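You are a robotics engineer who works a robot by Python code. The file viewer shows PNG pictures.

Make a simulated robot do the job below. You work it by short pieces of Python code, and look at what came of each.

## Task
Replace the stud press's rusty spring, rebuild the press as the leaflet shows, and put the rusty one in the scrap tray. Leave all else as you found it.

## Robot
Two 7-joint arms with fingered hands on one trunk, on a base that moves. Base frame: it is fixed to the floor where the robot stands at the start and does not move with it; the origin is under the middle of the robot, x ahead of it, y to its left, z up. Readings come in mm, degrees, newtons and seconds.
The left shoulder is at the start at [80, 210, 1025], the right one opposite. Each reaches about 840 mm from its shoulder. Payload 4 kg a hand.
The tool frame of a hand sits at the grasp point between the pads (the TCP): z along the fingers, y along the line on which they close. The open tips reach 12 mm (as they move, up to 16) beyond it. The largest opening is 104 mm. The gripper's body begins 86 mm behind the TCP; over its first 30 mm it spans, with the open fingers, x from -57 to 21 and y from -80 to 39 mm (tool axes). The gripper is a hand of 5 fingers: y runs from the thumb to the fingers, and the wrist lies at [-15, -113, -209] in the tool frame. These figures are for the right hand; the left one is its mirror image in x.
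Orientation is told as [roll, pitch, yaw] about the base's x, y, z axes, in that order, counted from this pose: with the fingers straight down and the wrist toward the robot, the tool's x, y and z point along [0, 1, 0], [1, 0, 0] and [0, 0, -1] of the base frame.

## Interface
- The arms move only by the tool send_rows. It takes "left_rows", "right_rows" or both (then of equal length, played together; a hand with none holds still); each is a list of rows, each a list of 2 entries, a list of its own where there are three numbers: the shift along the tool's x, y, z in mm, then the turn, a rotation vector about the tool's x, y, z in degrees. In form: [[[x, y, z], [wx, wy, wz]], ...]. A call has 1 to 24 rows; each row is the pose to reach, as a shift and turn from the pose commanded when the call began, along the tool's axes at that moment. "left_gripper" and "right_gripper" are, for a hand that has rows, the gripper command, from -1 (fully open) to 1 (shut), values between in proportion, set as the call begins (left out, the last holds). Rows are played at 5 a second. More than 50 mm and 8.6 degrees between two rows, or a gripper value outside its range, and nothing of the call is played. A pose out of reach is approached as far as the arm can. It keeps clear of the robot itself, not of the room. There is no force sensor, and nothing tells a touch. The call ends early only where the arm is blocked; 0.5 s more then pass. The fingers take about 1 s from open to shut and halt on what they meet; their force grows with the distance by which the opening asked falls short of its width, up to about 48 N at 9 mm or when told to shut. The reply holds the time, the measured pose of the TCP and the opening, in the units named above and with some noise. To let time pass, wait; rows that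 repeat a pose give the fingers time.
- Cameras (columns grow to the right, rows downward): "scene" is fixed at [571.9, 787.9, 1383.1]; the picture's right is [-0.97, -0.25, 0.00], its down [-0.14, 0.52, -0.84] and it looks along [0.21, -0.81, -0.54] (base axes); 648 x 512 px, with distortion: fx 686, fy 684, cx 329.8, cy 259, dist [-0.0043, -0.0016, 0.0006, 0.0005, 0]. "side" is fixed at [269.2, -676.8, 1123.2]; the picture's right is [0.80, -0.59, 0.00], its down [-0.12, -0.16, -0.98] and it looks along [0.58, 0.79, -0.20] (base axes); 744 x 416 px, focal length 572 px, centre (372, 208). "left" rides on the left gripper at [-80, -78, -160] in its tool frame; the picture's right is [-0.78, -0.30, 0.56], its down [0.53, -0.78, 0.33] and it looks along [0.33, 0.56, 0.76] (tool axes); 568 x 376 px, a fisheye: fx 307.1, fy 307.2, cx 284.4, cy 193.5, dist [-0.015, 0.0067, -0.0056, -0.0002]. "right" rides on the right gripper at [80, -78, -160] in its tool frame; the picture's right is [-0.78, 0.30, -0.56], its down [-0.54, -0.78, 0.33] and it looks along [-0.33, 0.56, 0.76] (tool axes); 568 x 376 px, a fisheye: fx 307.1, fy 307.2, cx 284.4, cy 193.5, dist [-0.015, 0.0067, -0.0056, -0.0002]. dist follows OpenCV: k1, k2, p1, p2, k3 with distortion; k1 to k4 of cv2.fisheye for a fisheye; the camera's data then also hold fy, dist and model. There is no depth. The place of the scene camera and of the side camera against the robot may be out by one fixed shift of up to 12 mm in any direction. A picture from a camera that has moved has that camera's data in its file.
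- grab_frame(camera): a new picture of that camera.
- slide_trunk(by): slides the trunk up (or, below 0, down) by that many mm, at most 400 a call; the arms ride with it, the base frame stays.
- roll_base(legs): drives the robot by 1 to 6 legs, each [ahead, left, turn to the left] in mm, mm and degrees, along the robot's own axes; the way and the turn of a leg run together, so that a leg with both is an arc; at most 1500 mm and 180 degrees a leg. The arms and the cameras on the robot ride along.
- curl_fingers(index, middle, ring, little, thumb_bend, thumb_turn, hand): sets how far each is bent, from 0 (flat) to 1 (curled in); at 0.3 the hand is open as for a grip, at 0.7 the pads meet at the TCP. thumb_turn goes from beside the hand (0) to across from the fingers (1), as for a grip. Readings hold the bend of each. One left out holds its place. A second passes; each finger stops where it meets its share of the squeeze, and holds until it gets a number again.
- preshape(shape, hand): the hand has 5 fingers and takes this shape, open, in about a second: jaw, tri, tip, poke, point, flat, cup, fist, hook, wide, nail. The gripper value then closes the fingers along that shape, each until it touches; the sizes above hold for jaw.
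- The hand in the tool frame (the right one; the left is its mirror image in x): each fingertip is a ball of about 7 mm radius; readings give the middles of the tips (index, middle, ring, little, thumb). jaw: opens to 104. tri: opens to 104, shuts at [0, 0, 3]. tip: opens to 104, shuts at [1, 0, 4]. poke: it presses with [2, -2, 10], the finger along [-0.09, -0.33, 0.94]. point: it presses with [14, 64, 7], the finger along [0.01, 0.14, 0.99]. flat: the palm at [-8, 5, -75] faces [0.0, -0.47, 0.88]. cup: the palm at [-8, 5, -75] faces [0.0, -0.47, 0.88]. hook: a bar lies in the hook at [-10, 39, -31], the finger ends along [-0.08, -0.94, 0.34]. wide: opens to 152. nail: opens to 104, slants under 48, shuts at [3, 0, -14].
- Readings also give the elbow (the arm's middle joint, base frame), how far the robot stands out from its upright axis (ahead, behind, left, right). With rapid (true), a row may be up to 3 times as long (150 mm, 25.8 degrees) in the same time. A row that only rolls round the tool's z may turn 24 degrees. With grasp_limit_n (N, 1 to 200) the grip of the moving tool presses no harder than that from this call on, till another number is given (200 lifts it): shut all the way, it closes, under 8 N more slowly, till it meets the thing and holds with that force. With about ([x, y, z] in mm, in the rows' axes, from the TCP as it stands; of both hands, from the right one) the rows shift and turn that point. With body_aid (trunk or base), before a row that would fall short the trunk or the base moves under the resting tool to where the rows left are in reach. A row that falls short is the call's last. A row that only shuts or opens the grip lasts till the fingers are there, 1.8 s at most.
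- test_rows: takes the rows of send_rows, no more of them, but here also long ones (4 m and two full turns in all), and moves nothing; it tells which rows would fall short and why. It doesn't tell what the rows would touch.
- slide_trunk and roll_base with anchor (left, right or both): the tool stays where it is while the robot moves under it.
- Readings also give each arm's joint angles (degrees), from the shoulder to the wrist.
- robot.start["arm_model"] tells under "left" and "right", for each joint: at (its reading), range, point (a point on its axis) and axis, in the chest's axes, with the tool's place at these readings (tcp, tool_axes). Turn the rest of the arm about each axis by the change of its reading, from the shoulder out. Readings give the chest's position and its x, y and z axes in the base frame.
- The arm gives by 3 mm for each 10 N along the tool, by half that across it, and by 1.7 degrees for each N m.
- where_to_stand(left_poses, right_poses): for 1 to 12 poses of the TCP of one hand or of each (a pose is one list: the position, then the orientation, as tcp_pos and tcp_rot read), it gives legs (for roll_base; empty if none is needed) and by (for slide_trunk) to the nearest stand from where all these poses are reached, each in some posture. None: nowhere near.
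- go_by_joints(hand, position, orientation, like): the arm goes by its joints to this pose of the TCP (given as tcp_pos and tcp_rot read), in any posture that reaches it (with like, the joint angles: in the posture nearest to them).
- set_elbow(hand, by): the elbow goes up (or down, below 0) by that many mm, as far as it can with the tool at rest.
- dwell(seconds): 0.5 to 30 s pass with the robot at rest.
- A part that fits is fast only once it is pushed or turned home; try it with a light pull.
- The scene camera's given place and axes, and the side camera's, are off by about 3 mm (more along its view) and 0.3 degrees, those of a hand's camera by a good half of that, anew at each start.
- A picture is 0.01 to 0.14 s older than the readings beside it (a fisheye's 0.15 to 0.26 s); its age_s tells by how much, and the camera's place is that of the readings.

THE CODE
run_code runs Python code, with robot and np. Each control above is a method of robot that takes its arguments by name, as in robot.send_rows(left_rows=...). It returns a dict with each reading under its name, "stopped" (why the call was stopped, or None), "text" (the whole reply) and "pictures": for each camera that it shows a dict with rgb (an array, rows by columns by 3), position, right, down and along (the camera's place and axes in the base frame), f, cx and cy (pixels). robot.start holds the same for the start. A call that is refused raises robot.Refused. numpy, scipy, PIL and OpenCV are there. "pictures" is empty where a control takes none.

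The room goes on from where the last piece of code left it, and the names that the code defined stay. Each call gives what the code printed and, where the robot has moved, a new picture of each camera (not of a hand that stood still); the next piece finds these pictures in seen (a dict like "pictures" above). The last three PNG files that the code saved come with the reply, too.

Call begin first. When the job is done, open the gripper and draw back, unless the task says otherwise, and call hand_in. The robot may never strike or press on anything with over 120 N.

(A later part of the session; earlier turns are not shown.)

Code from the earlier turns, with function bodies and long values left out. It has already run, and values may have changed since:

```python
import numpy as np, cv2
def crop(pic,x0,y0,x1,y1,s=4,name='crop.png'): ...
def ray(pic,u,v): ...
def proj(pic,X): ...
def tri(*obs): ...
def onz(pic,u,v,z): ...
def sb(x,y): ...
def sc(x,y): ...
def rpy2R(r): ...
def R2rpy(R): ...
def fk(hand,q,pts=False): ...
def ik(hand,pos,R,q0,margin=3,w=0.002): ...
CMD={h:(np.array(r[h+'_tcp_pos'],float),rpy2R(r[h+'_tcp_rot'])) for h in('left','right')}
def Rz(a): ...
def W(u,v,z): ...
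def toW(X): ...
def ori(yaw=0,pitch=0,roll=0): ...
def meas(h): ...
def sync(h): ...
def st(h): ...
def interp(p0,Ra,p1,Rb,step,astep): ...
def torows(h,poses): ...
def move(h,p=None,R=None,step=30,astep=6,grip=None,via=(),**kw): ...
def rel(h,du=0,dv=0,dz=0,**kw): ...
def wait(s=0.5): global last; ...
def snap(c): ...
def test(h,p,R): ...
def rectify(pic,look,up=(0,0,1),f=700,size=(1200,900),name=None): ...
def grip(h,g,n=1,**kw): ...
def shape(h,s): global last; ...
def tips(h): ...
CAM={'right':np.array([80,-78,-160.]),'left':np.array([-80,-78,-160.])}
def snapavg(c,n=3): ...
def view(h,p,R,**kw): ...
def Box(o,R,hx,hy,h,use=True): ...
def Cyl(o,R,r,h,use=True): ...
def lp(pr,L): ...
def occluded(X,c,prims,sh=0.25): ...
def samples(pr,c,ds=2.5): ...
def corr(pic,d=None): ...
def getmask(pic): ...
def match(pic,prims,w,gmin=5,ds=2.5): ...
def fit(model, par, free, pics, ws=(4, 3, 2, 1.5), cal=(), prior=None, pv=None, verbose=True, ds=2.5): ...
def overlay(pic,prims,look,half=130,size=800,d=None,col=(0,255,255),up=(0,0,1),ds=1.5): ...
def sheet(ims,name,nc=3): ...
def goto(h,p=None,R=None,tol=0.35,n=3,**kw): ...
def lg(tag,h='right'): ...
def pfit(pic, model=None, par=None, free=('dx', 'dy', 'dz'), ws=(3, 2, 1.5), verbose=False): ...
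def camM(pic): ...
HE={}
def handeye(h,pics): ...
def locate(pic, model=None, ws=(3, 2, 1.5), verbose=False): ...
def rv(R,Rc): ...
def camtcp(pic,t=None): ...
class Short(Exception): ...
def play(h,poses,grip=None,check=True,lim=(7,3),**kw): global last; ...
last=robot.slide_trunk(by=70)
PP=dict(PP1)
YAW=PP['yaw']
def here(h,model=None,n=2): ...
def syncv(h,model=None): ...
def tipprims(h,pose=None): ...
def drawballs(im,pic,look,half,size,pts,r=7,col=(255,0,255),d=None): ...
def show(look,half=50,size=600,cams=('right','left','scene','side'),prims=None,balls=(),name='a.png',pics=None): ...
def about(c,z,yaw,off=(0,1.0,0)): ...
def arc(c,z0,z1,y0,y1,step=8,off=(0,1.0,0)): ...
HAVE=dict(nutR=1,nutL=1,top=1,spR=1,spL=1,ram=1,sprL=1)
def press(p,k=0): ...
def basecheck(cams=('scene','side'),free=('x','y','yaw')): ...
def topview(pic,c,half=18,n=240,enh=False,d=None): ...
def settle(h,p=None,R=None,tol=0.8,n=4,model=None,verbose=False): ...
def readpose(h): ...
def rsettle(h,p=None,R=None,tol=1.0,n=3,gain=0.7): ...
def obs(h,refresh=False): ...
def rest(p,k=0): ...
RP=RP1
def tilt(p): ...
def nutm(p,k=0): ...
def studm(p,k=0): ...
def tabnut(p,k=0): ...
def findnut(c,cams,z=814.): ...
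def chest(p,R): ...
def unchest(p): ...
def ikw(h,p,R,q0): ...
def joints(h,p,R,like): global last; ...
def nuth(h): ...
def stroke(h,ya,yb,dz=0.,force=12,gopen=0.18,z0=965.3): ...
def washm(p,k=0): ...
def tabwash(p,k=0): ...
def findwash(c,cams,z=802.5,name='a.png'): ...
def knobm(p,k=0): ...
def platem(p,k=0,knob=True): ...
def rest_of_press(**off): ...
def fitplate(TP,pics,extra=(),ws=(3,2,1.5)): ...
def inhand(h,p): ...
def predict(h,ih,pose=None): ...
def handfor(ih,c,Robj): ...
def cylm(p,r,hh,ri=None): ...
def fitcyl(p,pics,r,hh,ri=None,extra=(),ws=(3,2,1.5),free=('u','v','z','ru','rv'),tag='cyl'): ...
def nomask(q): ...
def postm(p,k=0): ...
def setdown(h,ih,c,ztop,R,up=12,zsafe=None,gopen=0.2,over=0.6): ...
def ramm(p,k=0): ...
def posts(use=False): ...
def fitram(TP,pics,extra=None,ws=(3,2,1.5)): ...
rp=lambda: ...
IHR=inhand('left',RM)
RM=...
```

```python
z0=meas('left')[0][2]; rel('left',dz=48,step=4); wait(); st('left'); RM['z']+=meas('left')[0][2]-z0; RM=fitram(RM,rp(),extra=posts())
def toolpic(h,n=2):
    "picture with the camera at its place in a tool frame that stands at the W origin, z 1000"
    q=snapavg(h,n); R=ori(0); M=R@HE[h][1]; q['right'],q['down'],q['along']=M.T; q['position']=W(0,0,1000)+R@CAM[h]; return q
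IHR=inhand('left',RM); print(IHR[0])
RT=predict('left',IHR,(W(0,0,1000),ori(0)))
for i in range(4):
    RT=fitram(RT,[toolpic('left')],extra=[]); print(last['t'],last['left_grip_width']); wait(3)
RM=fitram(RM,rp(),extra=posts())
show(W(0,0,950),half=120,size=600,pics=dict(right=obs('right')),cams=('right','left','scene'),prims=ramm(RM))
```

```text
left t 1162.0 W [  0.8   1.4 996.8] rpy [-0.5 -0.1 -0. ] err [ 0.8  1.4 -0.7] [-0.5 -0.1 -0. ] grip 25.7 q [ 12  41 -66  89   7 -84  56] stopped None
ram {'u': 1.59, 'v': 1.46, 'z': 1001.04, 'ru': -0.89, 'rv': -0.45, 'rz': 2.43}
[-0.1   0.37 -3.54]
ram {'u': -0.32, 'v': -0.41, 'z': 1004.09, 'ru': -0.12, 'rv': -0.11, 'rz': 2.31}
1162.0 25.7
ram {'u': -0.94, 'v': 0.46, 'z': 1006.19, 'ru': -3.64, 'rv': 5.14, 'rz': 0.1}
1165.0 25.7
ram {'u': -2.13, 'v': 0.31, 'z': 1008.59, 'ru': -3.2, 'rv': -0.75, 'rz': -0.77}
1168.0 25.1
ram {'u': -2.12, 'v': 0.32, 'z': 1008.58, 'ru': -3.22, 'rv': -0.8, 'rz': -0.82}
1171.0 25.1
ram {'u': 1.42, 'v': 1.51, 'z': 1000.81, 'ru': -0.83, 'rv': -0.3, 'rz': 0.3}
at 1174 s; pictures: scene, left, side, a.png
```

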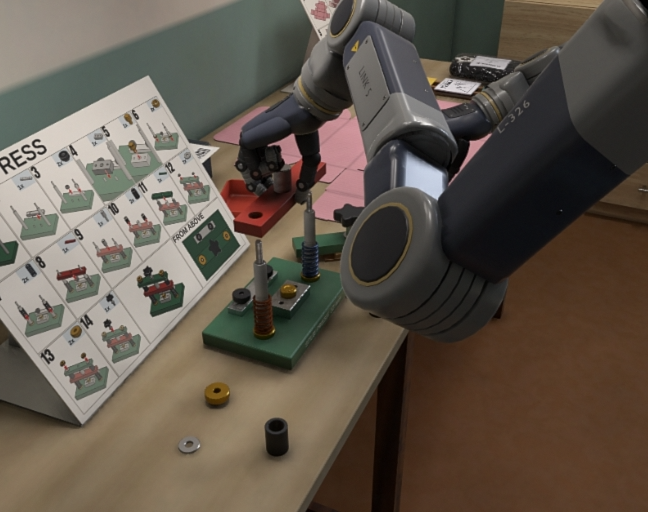

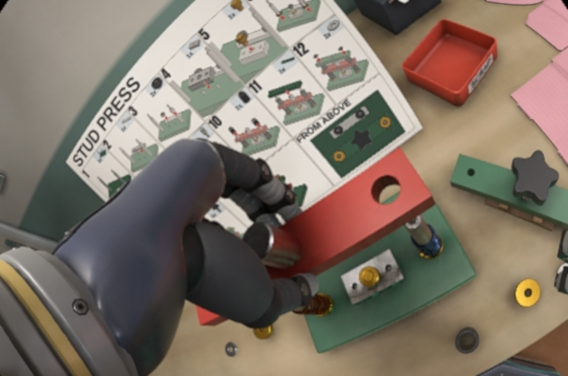

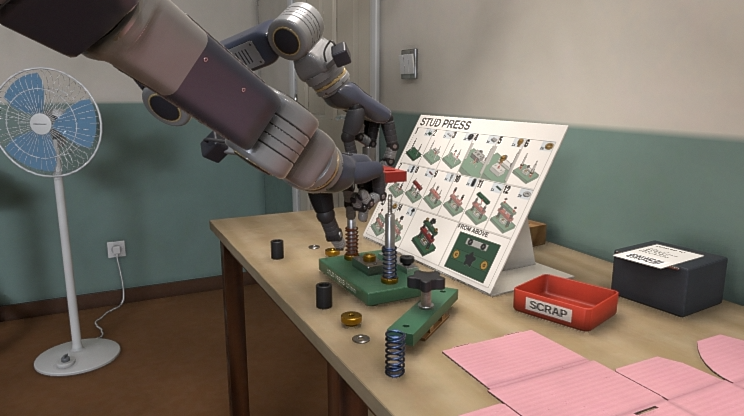

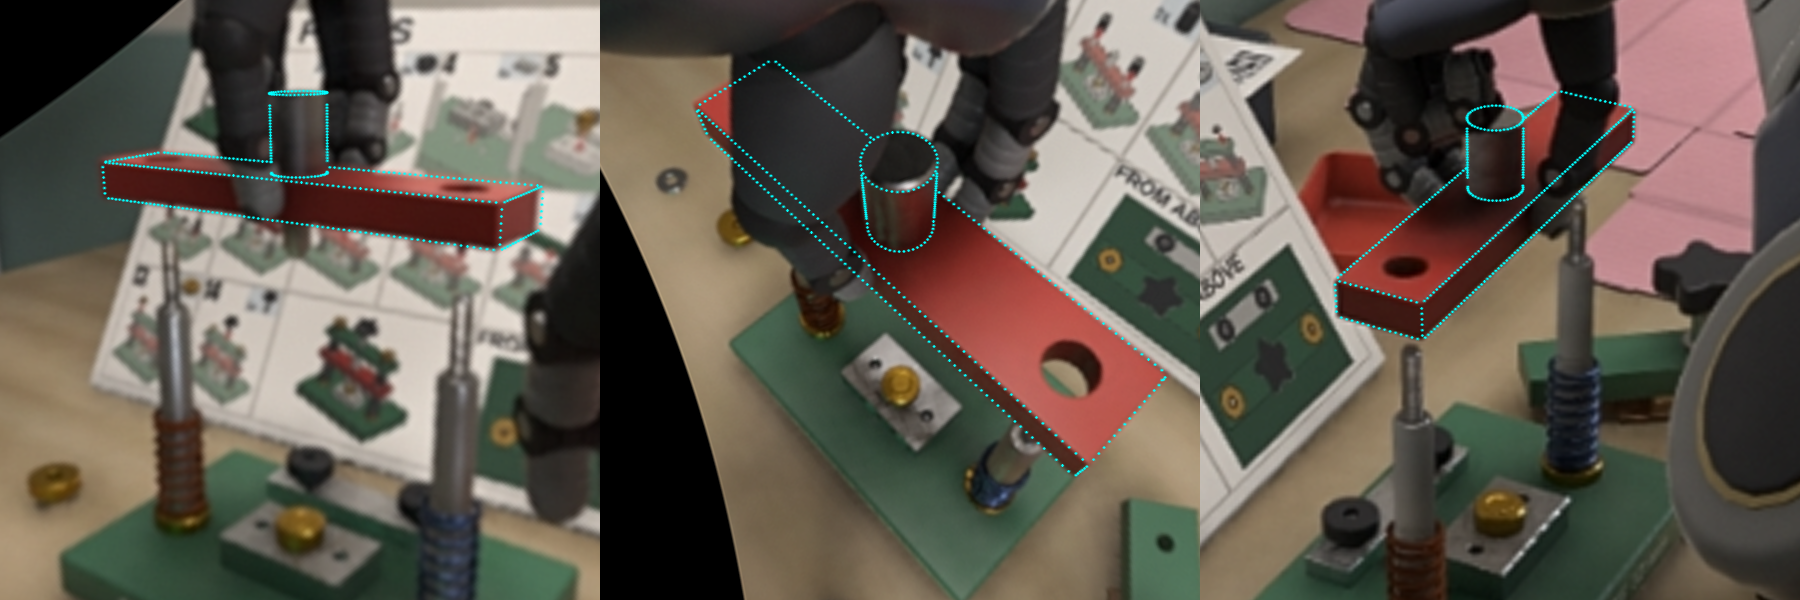

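```python
IHR=inhand('left',RM); print(IHR[0])
RAMUP=CMD['left']
rel('left',dz=8,step=4)
move('left',W(-30,385,1005),step=14)
move('left',W(-30,385,850),step=12); print(rsettle('left',tol=2)); move('left',W(-30,385,834),step=5); wait(); st('left'); tips('left'); print(toW(last['left_elbow']))
RM2=predict('left',IHR); RM2=fitram(RM2,[snapavg('side',2),snapavg('left',2)],extra=[])
show(W(-30,385,835),half=120,size=600,cams=('left','side'),prims=ramm(RM2))
```

```text
[-0.03  0.3  -3.32]
[ 0.62 -0.2  -0.  ]
left t 1188.0 W [-30.1 387.3 836. ] rpy [0.1 0.3 0.1] err [-0.1  2.3  2. ] [0.1 0.3 0.1] grip 25.2 q [ 80  25 -72  72  36 -46 -20] stopped None
tri 25.2 [0.59, 0.59, 1.0, 1.0, 0.58, 1.0] [[-8.2, 22.3, 4.1], [8.4, 22.5, 3.9], [24.6, -4.7, -65.6], [37.5, -6.6, -69.2], [0.2, -23.1, 2.4]]
[-435.74  335.6  1072.6 ]
ram {'u': -30.14, 'v': 386.96, 'z': 838.1, 'ru': -0.69, 'rv': 0.78, 'rz': 0.3}
at 1188 s; pictures: scene, left, side, a.png
```

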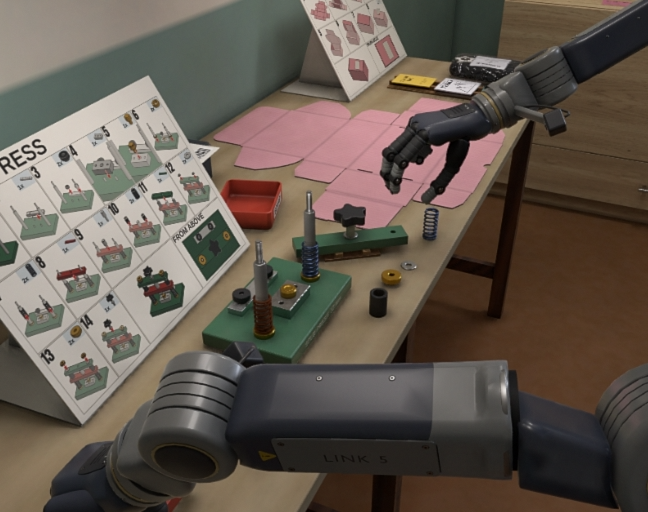

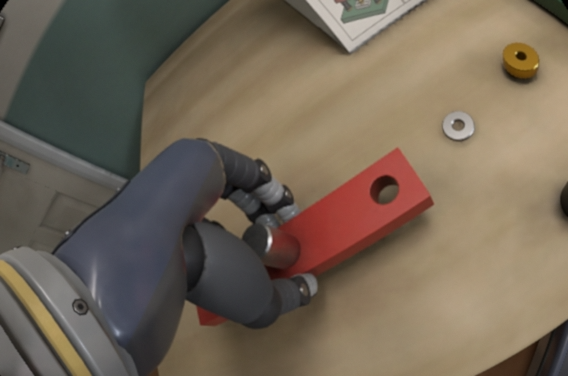

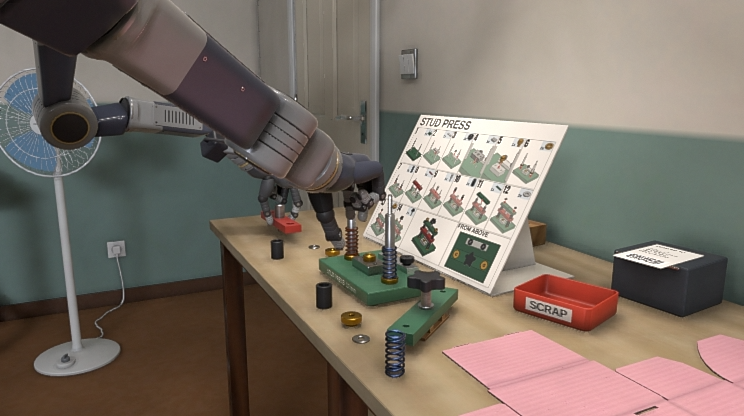

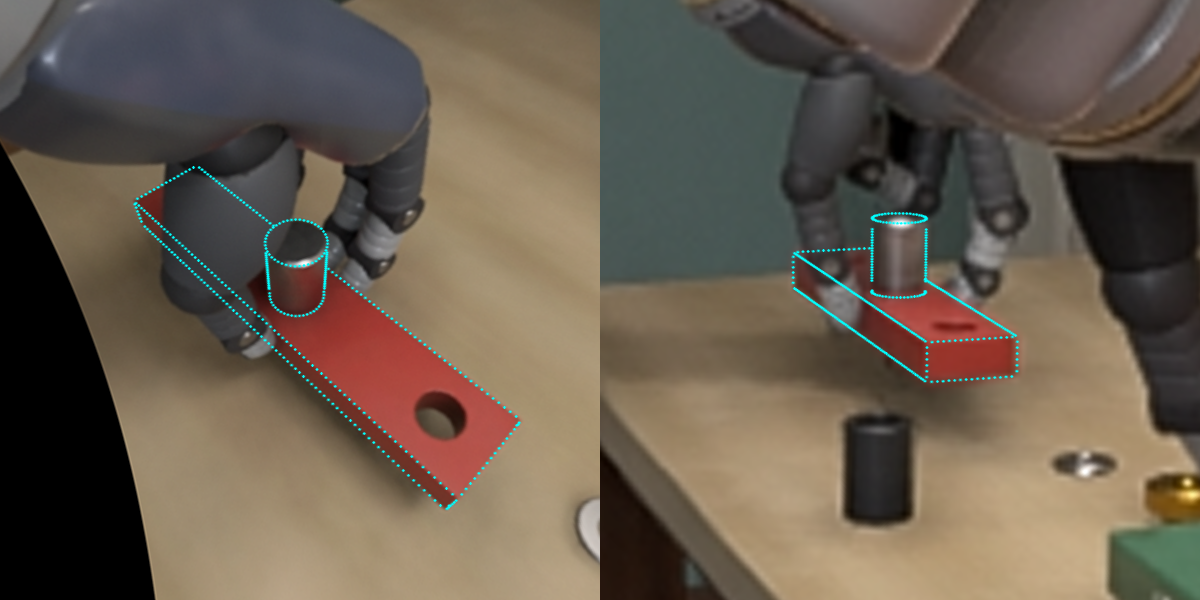

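```python
move('right',W(-80,-130,1020),ori(10,-5)); shape('right','tip'); grip('right',0.25); tips('right')
RS=ori(0,0,28); PIN=np.array([0,0,3.3])
def pin(u,v,z,R=None): return W(u,v,z)-(RS if R is None else R)@PIN
move('right',pin(0,70.1,1020),RS,step=25); print(rsettle('right')); st('right'); print(toW(last['right_elbow']))
move('right',pin(0,70.1,940),step=12); print(rsettle('right',tol=1.5)); st('right')
move('right',pin(0,70.1,900),step=8); wait(); st('right')
show(W(0,50,920),half=100,size=600,cams=('right','scene','side'),prims=[])
```

```text
tip 39.2 [0.54, 0.93, 0.95, 0.96, 0.55, 1.0] [[0.2, 27.0, 3.6], [-8.7, -3.0, -47.7], [-24.3, -6.5, -56.2], [-35.9, -8.2, -62.4], [0.5, -28.1, 2.9]]
[ 0.26  0.41 -0.12]
right t 1198.1 W [   0.1   68.7 1023.1] rpy [27.8 -0.2 -0. ] err [0.1 0.1 0.2] [-0.2 -0.2 -0. ] grip 39.2 q [ 24  62 -95  93  28 -54  92] stopped None
[-196.99 -333.16 1206.9 ]
[ 0.25 -0.76  0.13]
right t 1201.7 W [  0.5  66.7 942.3] rpy [27.8 -0.2 -0. ] err [ 0.5 -1.8 -0.6] [-0.2 -0.2 -0. ] grip 39.2 q [  24   54 -100   83   18  -44   95] stopped None
right t 1204.0 W [  1.4  67.5 903.5] rpy [27.8 -0.2 -0. ] err [ 1.4 -1.1  0.6] [-0.2 -0.2 -0. ] grip 39.2 q [  23   49 -100   77   14  -39   96] stopped None
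at 1204 s; pictures: scene, right, side, a.png
```

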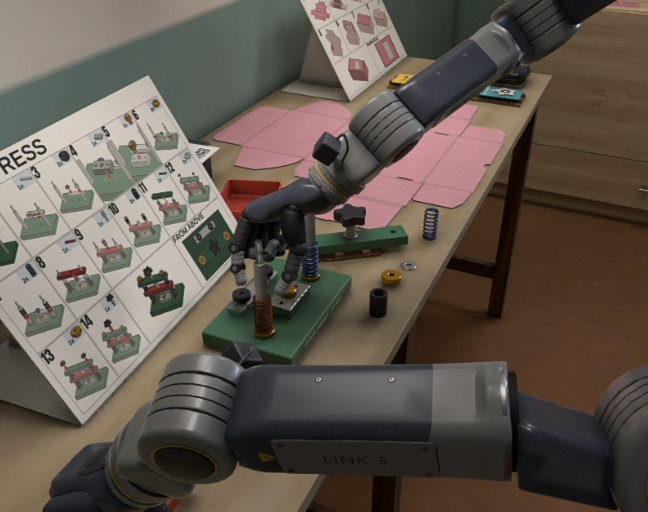

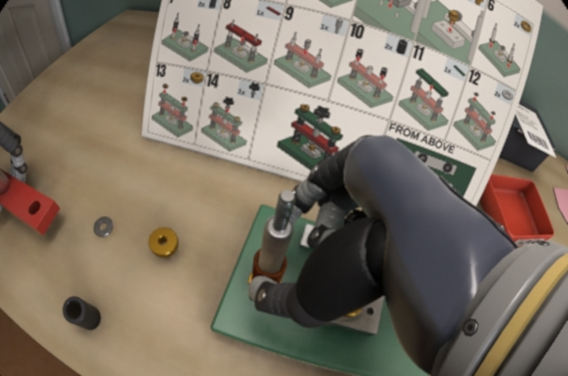

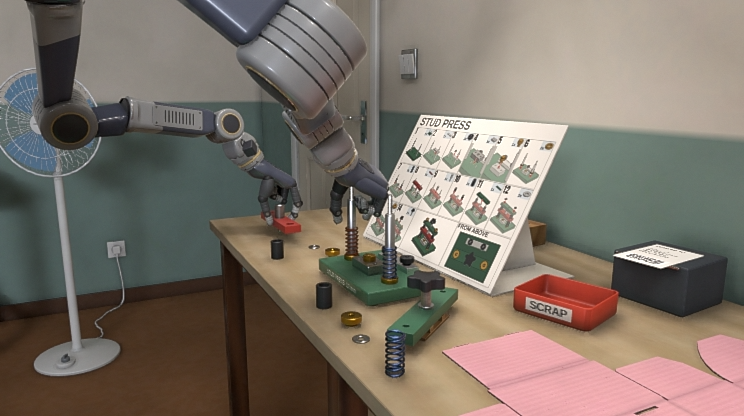

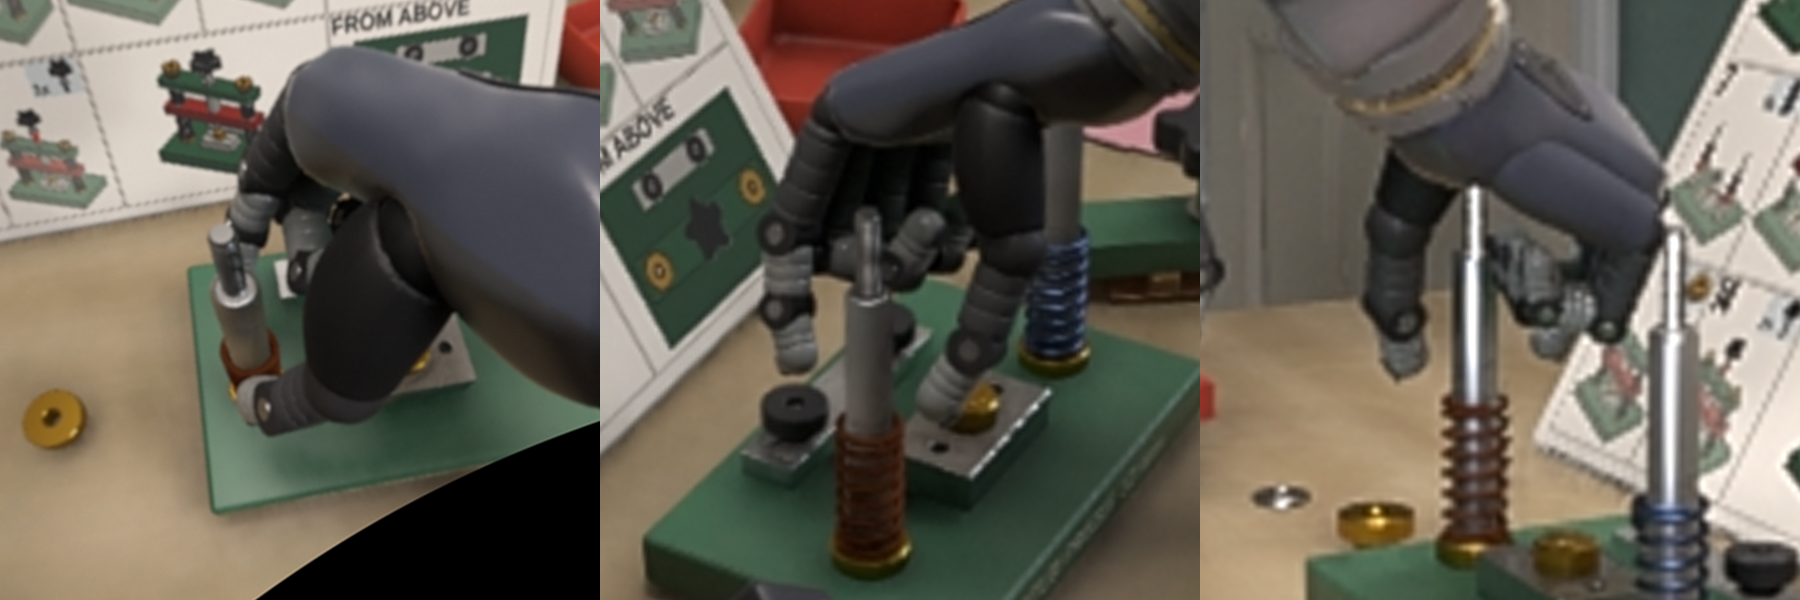

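```python
move('right',pin(0,70.3,872),step=6); print(rsettle('right',tol=0.7,n=4)); st('right')
grip('right',1,grasp_limit_n=7); wait(); tips('right')
SG=dict(u=0.,v=70.,z=882.,ru=0.,rv=0.)
sp=lambda:[snapavg('scene',2),snapavg('side',2),nomask(snapavg('right',2))]
rel('right',dz=15,step=2.5); wait(); st('right'); tips('right'); SG['z']+=15
SG=fitcyl(SG,sp()[:2],11.3,52)
show(W(0,70,880),half=60,size=600,cams=('right','scene','side'),prims=cylm(SG,11.3,52))
```

```text
[-0.01 -0.03 -0.47]
right t 1208.0 W [ -0.5  67.9 874.5] rpy [28.3  0.  -0.1] err [-0.5 -0.9 -0.4] [ 0.3 -0.  -0.1] grip 39.2 q [  21   46 -100   71   11  -35   97] stopped None
tip 20.1 [0.62, 0.98, 1.0, 1.0, 0.62, 1.0] [[1.3, 17.6, 4.9], [-8.7, -3.4, -55.1], [-24.0, -7.5, -62.9], [-35.7, -8.2, -69.4], [0.4, -16.4, 3.3]]
right t 1212.3 W [ -0.7  69.3 890. ] rpy [28.3  0.  -0.1] err [-0.7  0.5  0.1] [ 0.3 -0.  -0.1] grip 19.9 q [  22   48 -100   74   12  -37   96] stopped None
tip 19.9 [0.62, 1.0, 1.0, 1.0, 0.62, 1.0] [[1.3, 17.6, 4.9], [-8.2, -1.6, -58.7], [-25.1, -4.5, -65.1], [-36.5, -6.4, -71.1], [0.4, -16.4, 3.3]]
cyl {'u': -1.11, 'v': 73.87, 'z': 900.78, 'ru': -4.78, 'rv': -1.29}
at 1212 s; pictures: scene, right, side, a.png
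```

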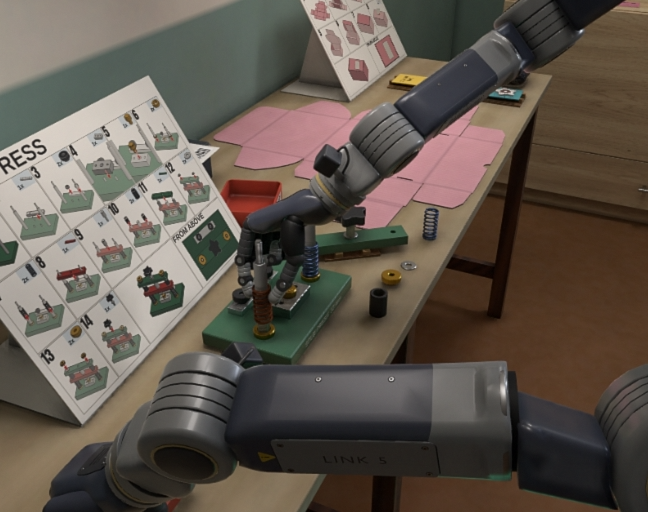

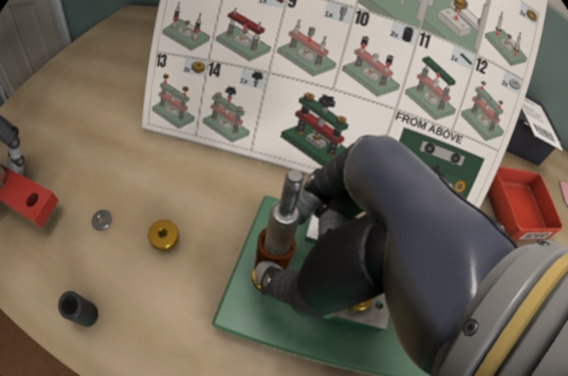

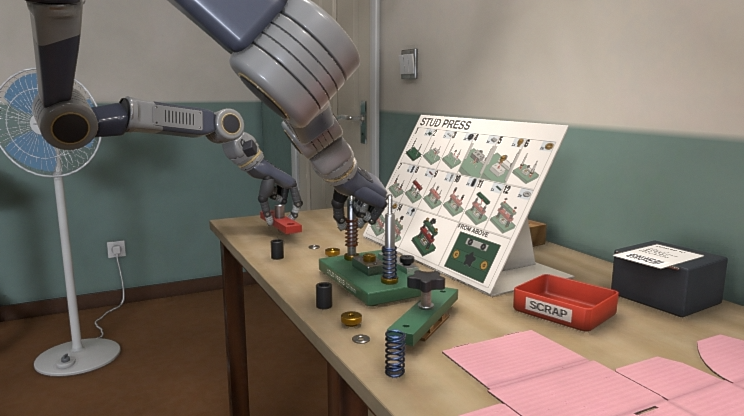

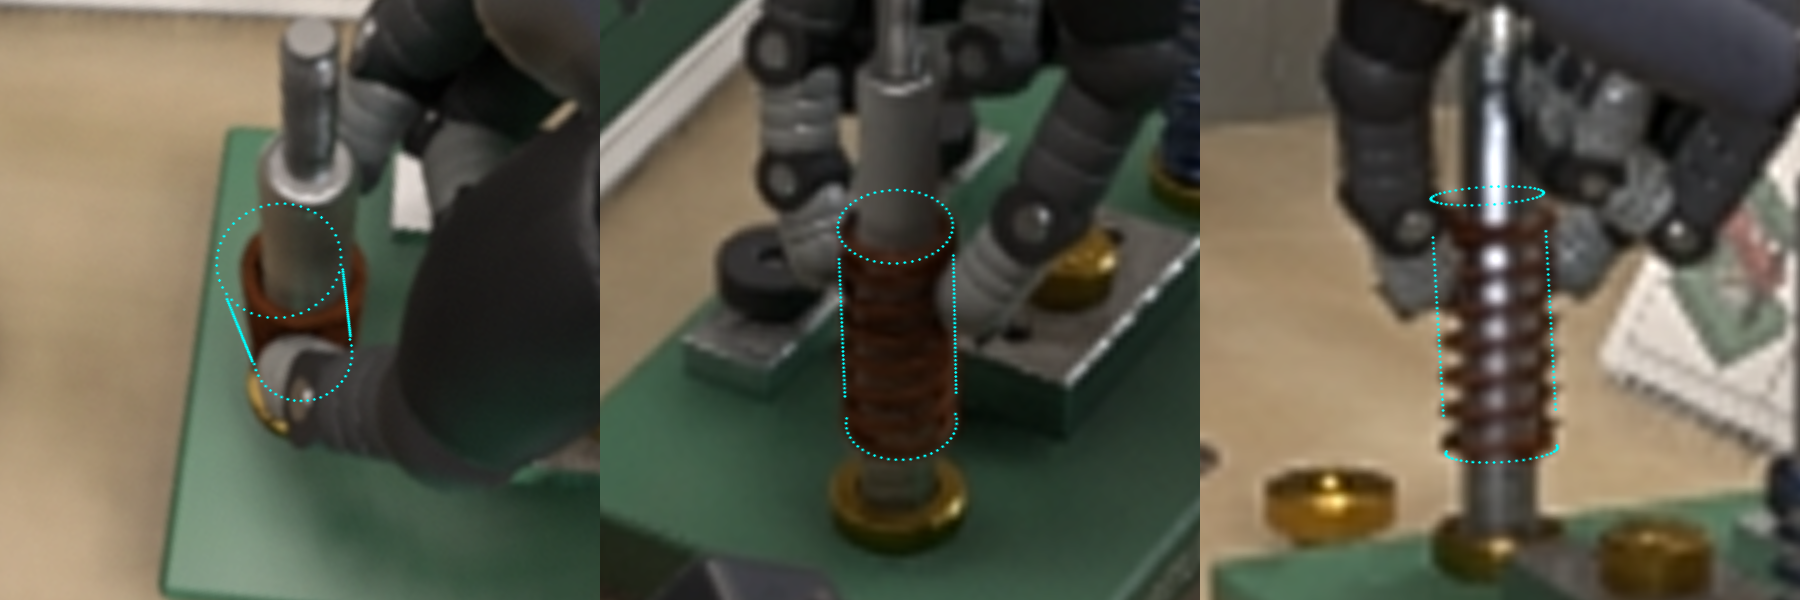

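```python
for i in range(3):
    rel('right',dz=44,step=5); st('right')
    assert last['right_grip_width']>15
wait(); tips('right'); HAVE['sprL']=0
SG=dict(u=0.,v=70.5,z=882.+147,ru=0.,rv=0.)
show(W(0,70,990),half=60,size=600,cams=('right','scene','side'),prims=cylm(SG,11.3,52))
```

```text
right t 1214.6 W [  0.2  66.9 933.3] rpy [28.3  0.  -0.1] err [ 0.2 -1.9 -0.6] [ 0.3 -0.  -0.1] grip 19.3 q [  24   52 -100   82   18  -43   94] stopped None
right t 1216.6 W [  0.2  67.2 978.1] rpy [28.3  0.  -0.1] err [ 0.2 -1.6  0.2] [ 0.3 -0.  -0.1] grip 19.9 q [ 24  57 -98  88  23 -48  93] stopped None
right t 1218.8 W [  -0.4   66.  1020.7] rpy [28.3  0.  -0.1] err [-0.4 -2.8 -1.2] [ 0.3 -0.  -0.1] grip 20.2 q [ 25  62 -95  93  28 -53  92] stopped None
tip 20.7 [0.62, 1.0, 1.0, 1.0, 0.62, 1.0] [[1.3, 17.6, 4.9], [-8.2, -1.6, -58.7], [-25.1, -4.5, -65.1], [-37.1, -4.3, -71.1], [1.6, -16.4, 3.4]]
at 1219 s; pictures: scene, right, side, a.png
```

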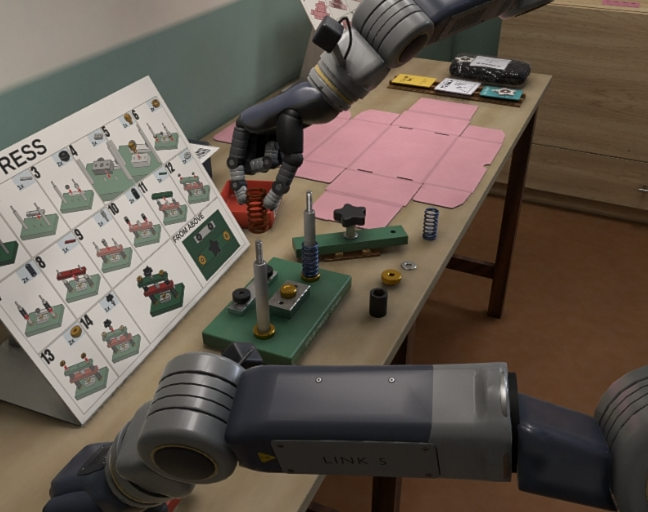

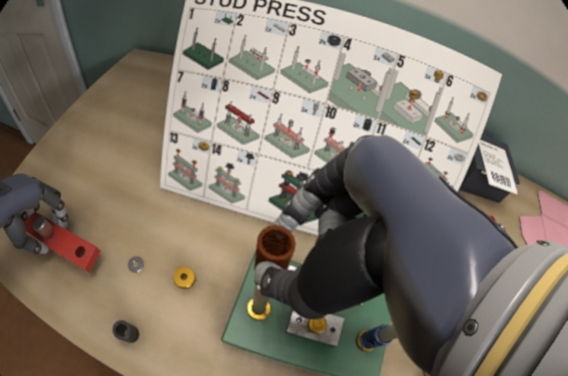

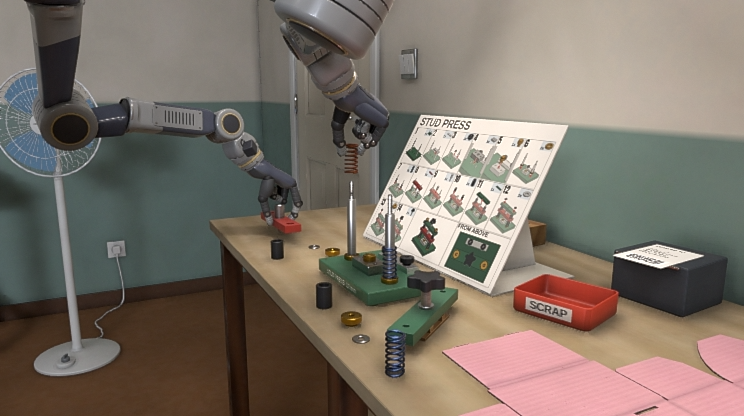

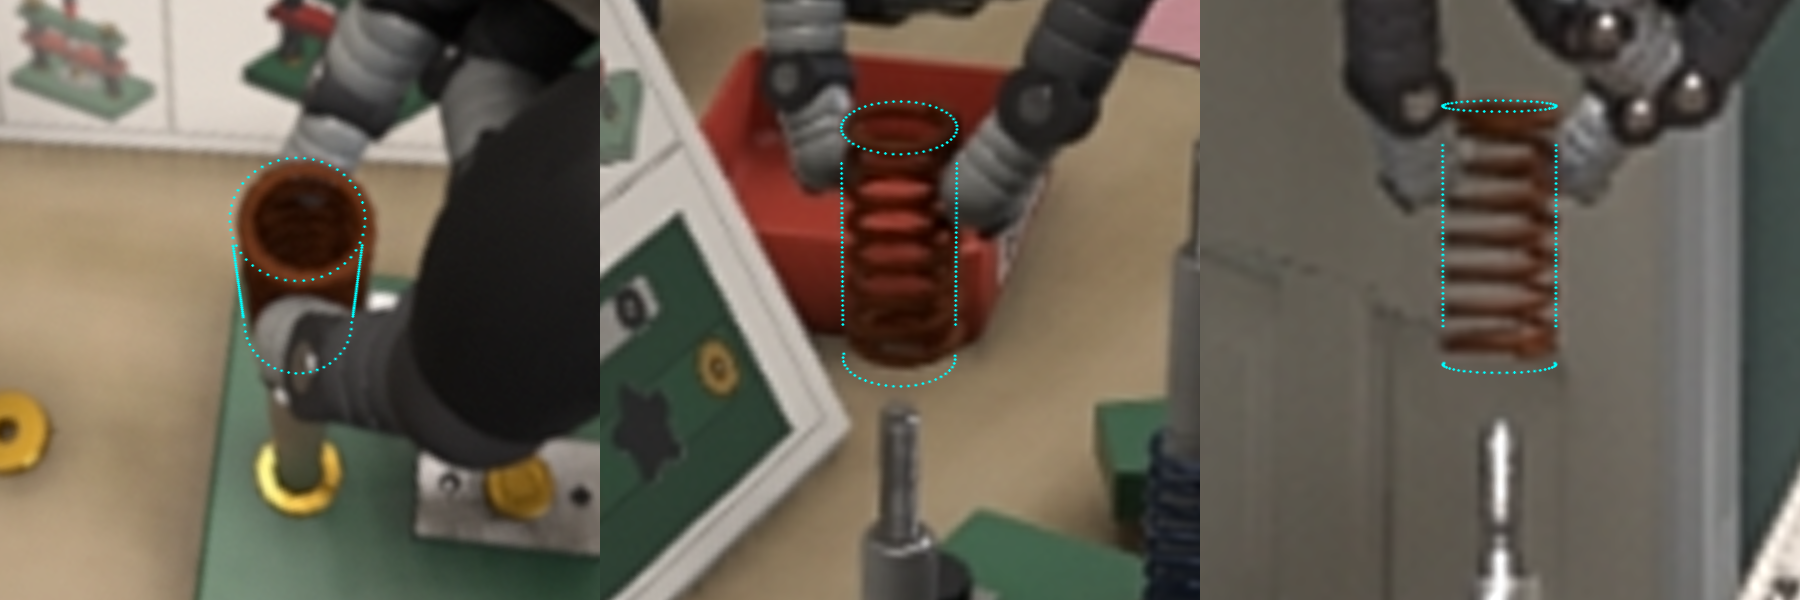

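```python
move('right',pin(-108,60,1019),step=15)
move('right',pin(-108,60,853),step=15); print(rsettle('right')); st('right'); tips('right')
SGr=dict(u=-108.,v=60.,z=863.5,ru=0.,rv=0.)
show(W(-108,60,835),half=50,size=600,cams=('right','scene','side'),prims=cylm(SGr,11.3,50)+[Cyl(W(-108,60,799.9),Rz(0),11.3,0.1)])
```

```text
[ 0.64  0.04 -0.41]
right t 1226.8 W [-107.9   58.5  855.7] rpy [28.1  0.1  0.1] err [ 0.1  0.  -0.2] [0.1 0.1 0.1] grip 20.9 q [  35   40 -118   87   -9  -44  112] stopped None
tip 20.9 [0.62, 1.0, 1.0, 1.0, 0.62, 1.0] [[1.3, 17.6, 4.9], [-8.2, -1.6, -58.7], [-25.1, -4.5, -65.1], [-37.1, -4.3, -71.1], [0.6, -17.4, 1.6]]
at 1227 s; pictures: scene, right, side, a.png
```

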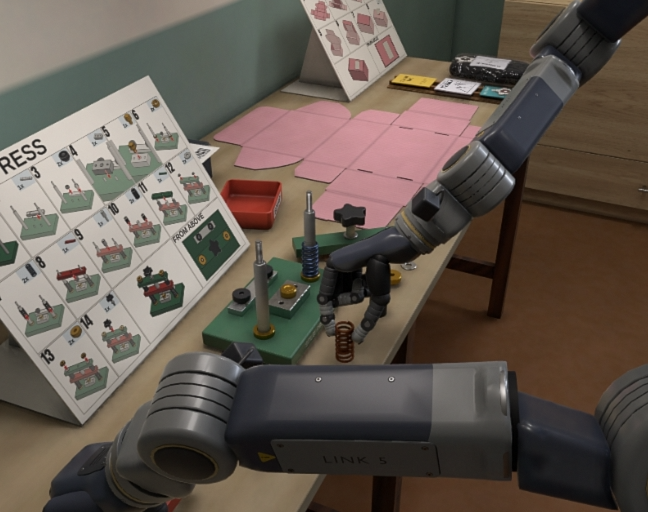

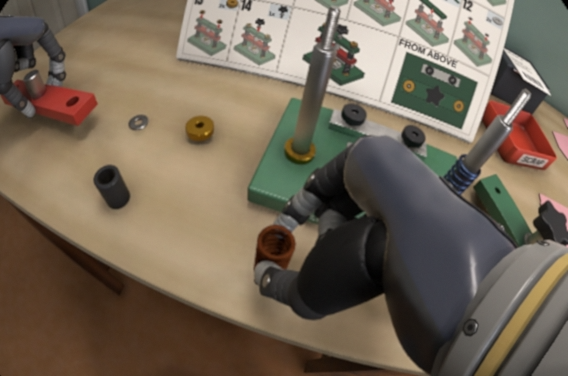

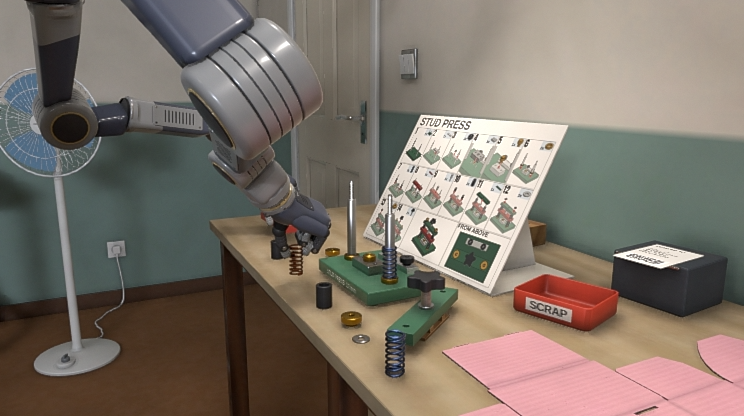

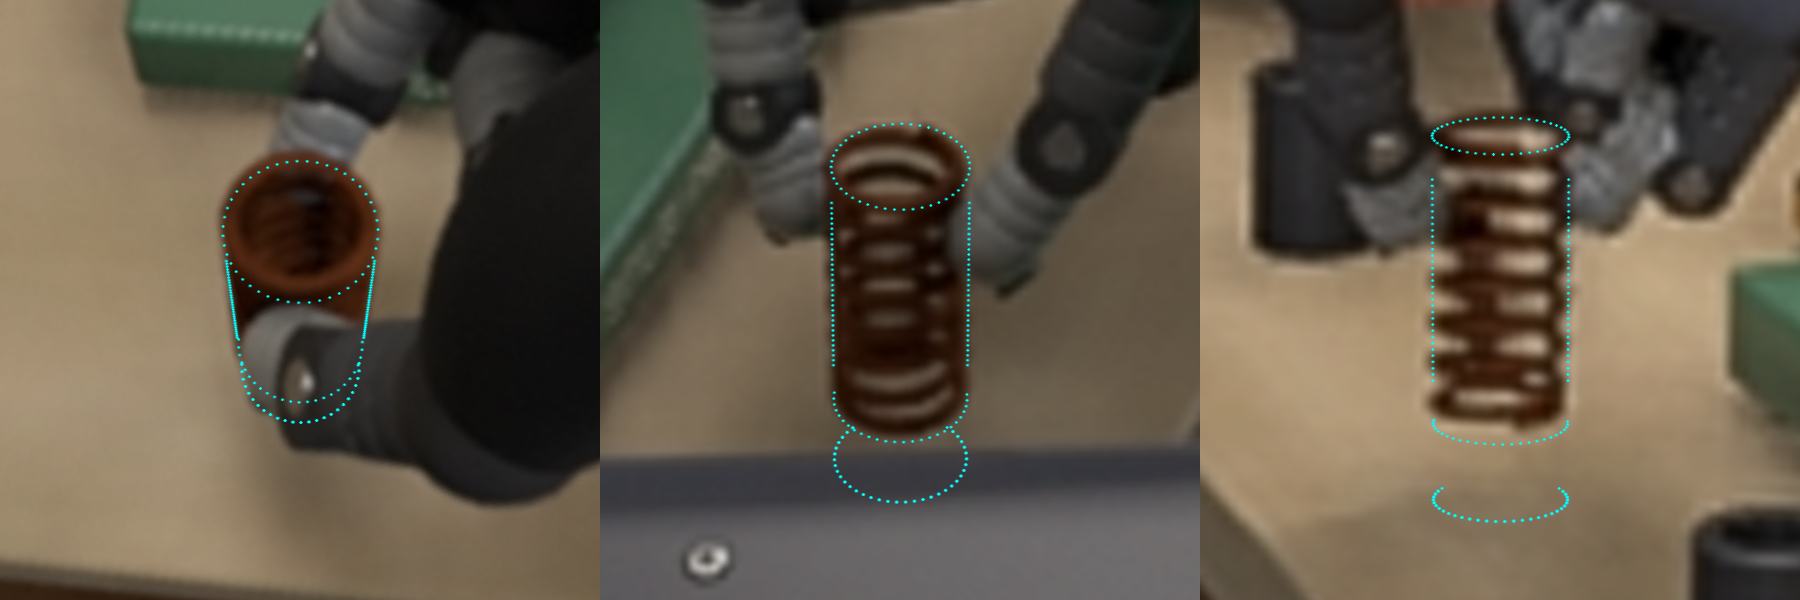

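```python
move('right',pin(-108,60,837.8),step=2.5); wait(); st('right')
grip('right',0.22); rel('right',dz=30,step=6); rel('right',dz=70,step=20)
show(W(-108,60,825),half=50,size=600,cams=('right','scene','side'),prims=cylm(dict(u=-108.,v=60.,z=850.),11.3,50),name='b.png')
move('right',pin(RP['su'],RP['sv'],940),step=30); st('right'); print(toW(last['right_elbow']))
move('right',pin(RP['su'],RP['sv'],875),step=15); print(rsettle('right')); st('right')
T=tipprims('right',readpose('right'))
show(W(RP['su'],RP['sv'],845),half=50,size=600,cams=('right','scene','side'),prims=cylm(dict(u=RP['su'],v=RP['sv'],z=850.),11.3,50),balls=[T[0],T[4]])
```

```text
right t 1229.1 W [-107.4   59.5  841.8] rpy [28.1  0.1  0.1] err [0.6 1.  1.1] [0.1 0.1 0.1] grip 20.9 q [  35   38 -118   84  -11  -42  113] stopped None
right t 1236.7 W [-113.1 -289.9  943.1] rpy [28.2  0.1  0.1] err [0.6 1.8 0.2] [0.2 0.1 0.1] grip 40.2 q [  83   85 -139   99   10    5  101] stopped None
[-409.22 -507.63 1339.3 ]
[-0.05 -0.03 -0.29]
right t 1239.5 W [-113.9 -291.9  877.4] rpy [28.1  0.1  0.1] err [-0.2 -0.2 -0.5] [0.1 0.1 0.1] grip 40.2 q [  83   74 -140   87    7    8   96] stopped None
at 1240 s; pictures: scene, right, side, b.png, a.png
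```

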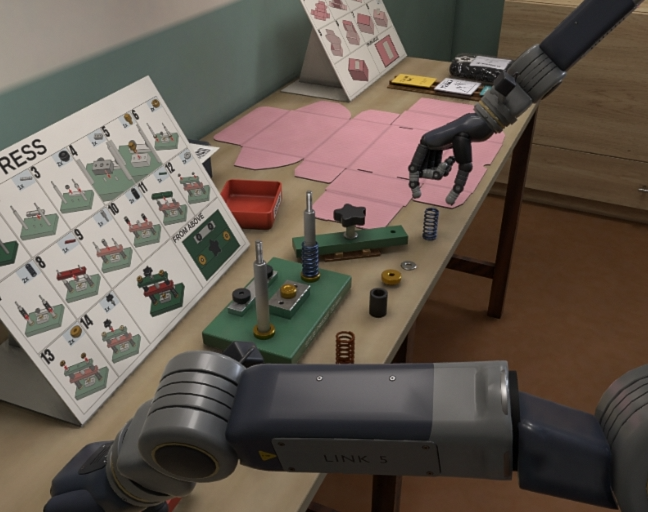

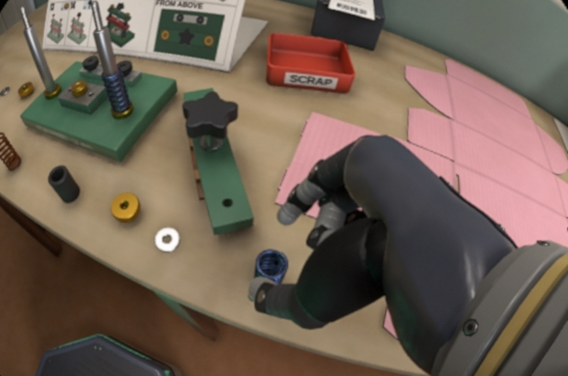

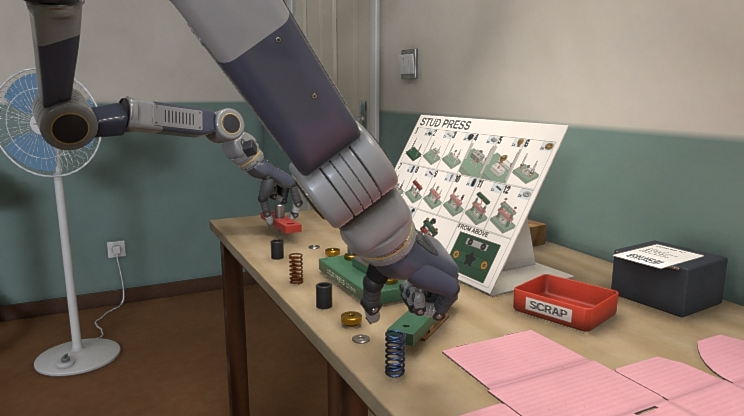

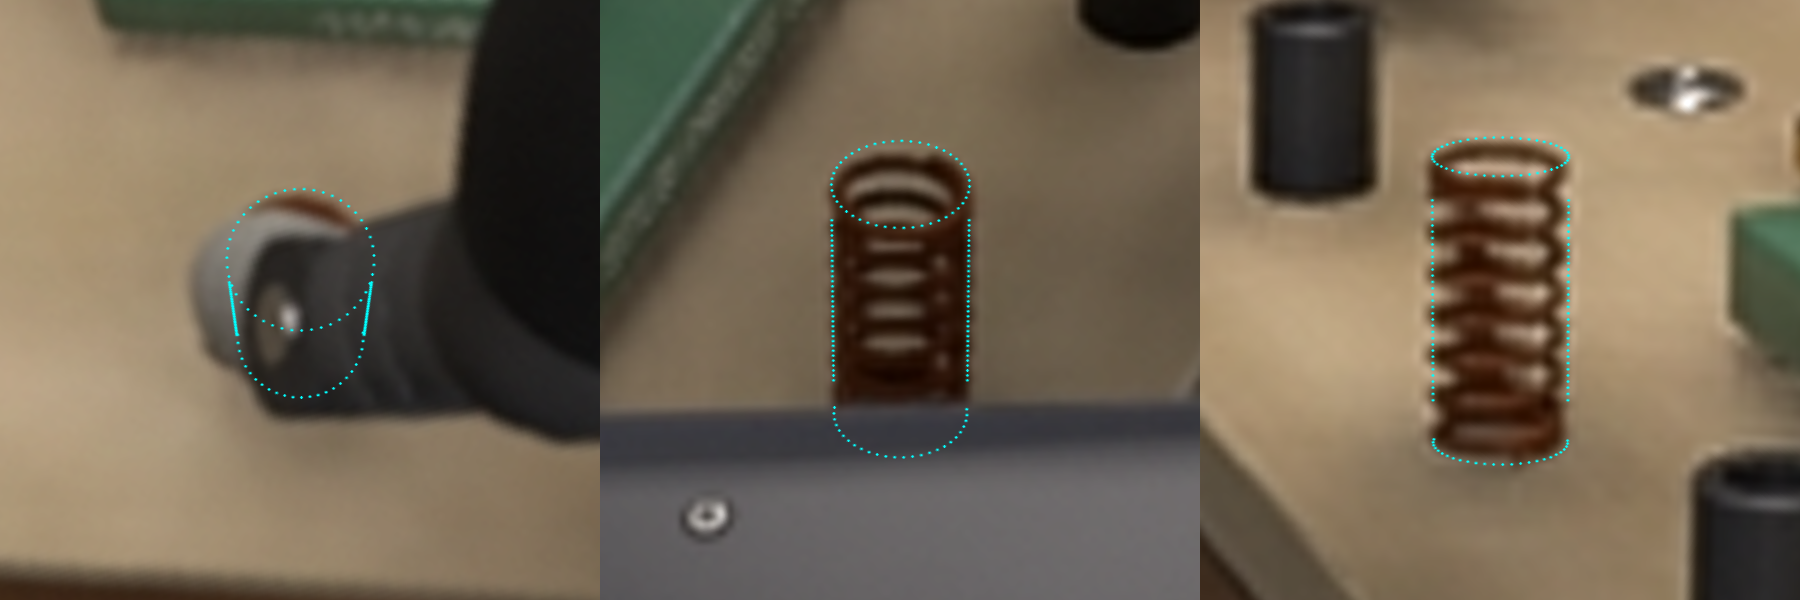

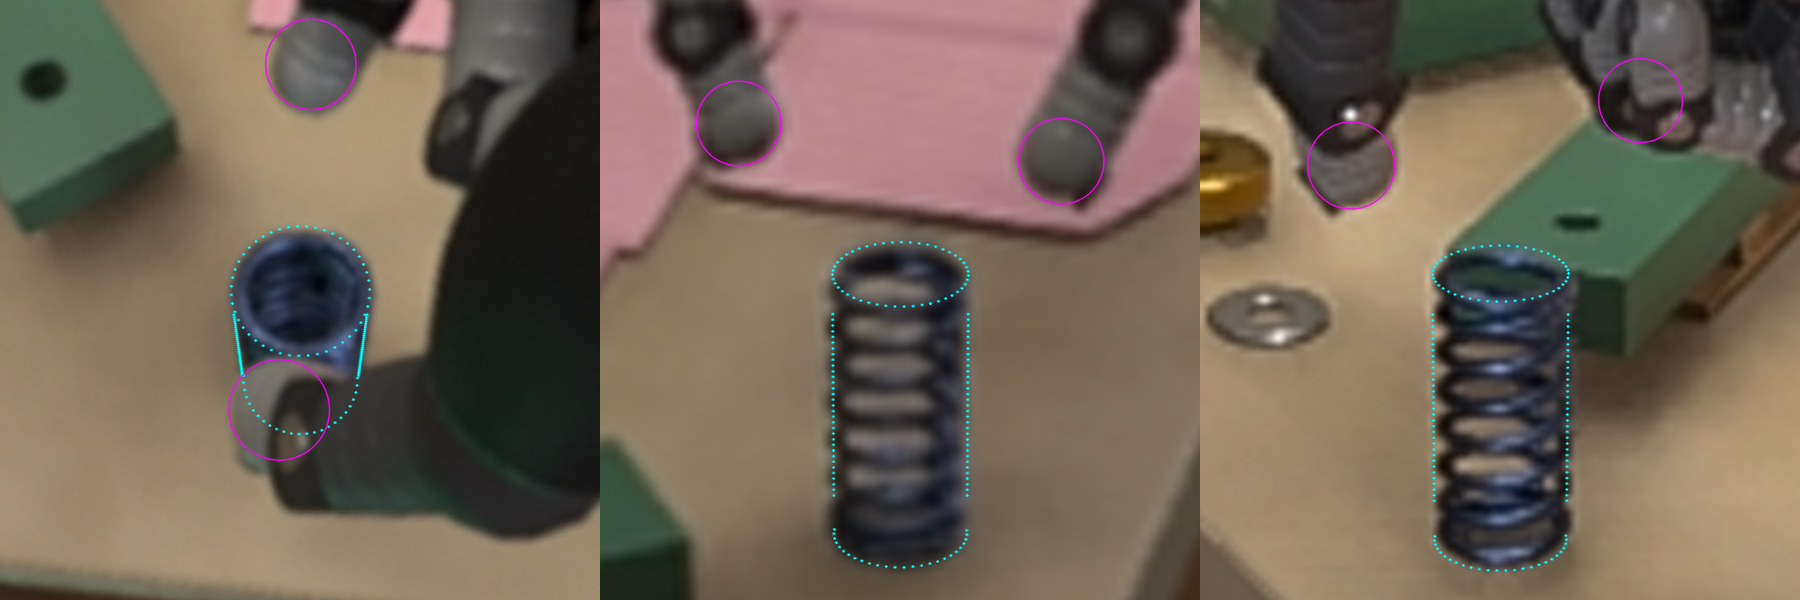

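```python
move('right',pin(RP['su'],RP['sv']-0.5,838.5),step=6); print(rsettle('right',tol=0.7,n=4)); st('right')
grip('right',1,grasp_limit_n=7); wait(); tips('right')
rel('right',dz=20,step=4); wait(); tips('right'); assert last['right_grip_width']>15
move('right',pin(RP['su'],RP['sv'],1020),step=18)
move('right',pin(0,70.1,1020),step=18); st('right'); print(toW(last['right_elbow']))
move('right',pin(0,70.1,1009),step=5); print(rsettle('right')); tips('right')
SG=dict(u=0.,v=70.1,z=1020.,ru=0.,rv=0.)
show(W(0,70,985),half=45,size=600,cams=('right','scene','side'),prims=cylm(SG,11.3,49)+posts())
```

```text
[-0.56 -0.62 -0.75]
right t 1245.1 W [-114.8 -293.3  840.7] rpy [27.9  0.2 -0. ] err [-1.1 -1.2 -0.7] [-0.1  0.2 -0. ] grip 40.2 q [  83   67 -140   80    2    9   96] stopped None
tip 19.4 [0.63, 0.99, 1.0, 1.0, 0.61, 1.0] [[0.2, 15.8, 3.9], [-7.6, -2.5, -56.6], [-24.6, -5.4, -64.2], [-36.1, -6.8, -68.8], [-0.1, -19.1, 2.9]]
tip 19.3 [0.63, 1.0, 1.0, 1.0, 0.61, 1.0] [[0.2, 15.8, 3.9], [-8.7, -2.1, -58.7], [-25.9, -4.0, -64.7], [-36.7, -5.0, -70.4], [0.5, -17.7, 2.6]]
right t 1256.7 W [   1.1   67.6 1019.9] rpy [27.8  0.   0.1] err [ 1.1 -0.9 -3. ] [-0.2 -0.   0.1] grip 19.9 q [  18   85 -116   92   32  -41  120] stopped None
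[-152.65 -312.57 1327.6 ]
[0.57 0.13 0.46]
tip 18.7 [0.63, 1.0, 1.0, 1.0, 0.61, 1.0] [[-0.4, 15.0, 3.6], [-8.7, -2.1, -58.7], [-25.9, -4.0, -64.7], [-36.7, -5.0, -70.4], [1.7, -17.3, 2.8]]
at 1261 s; pictures: scene, right, side, a.png
```

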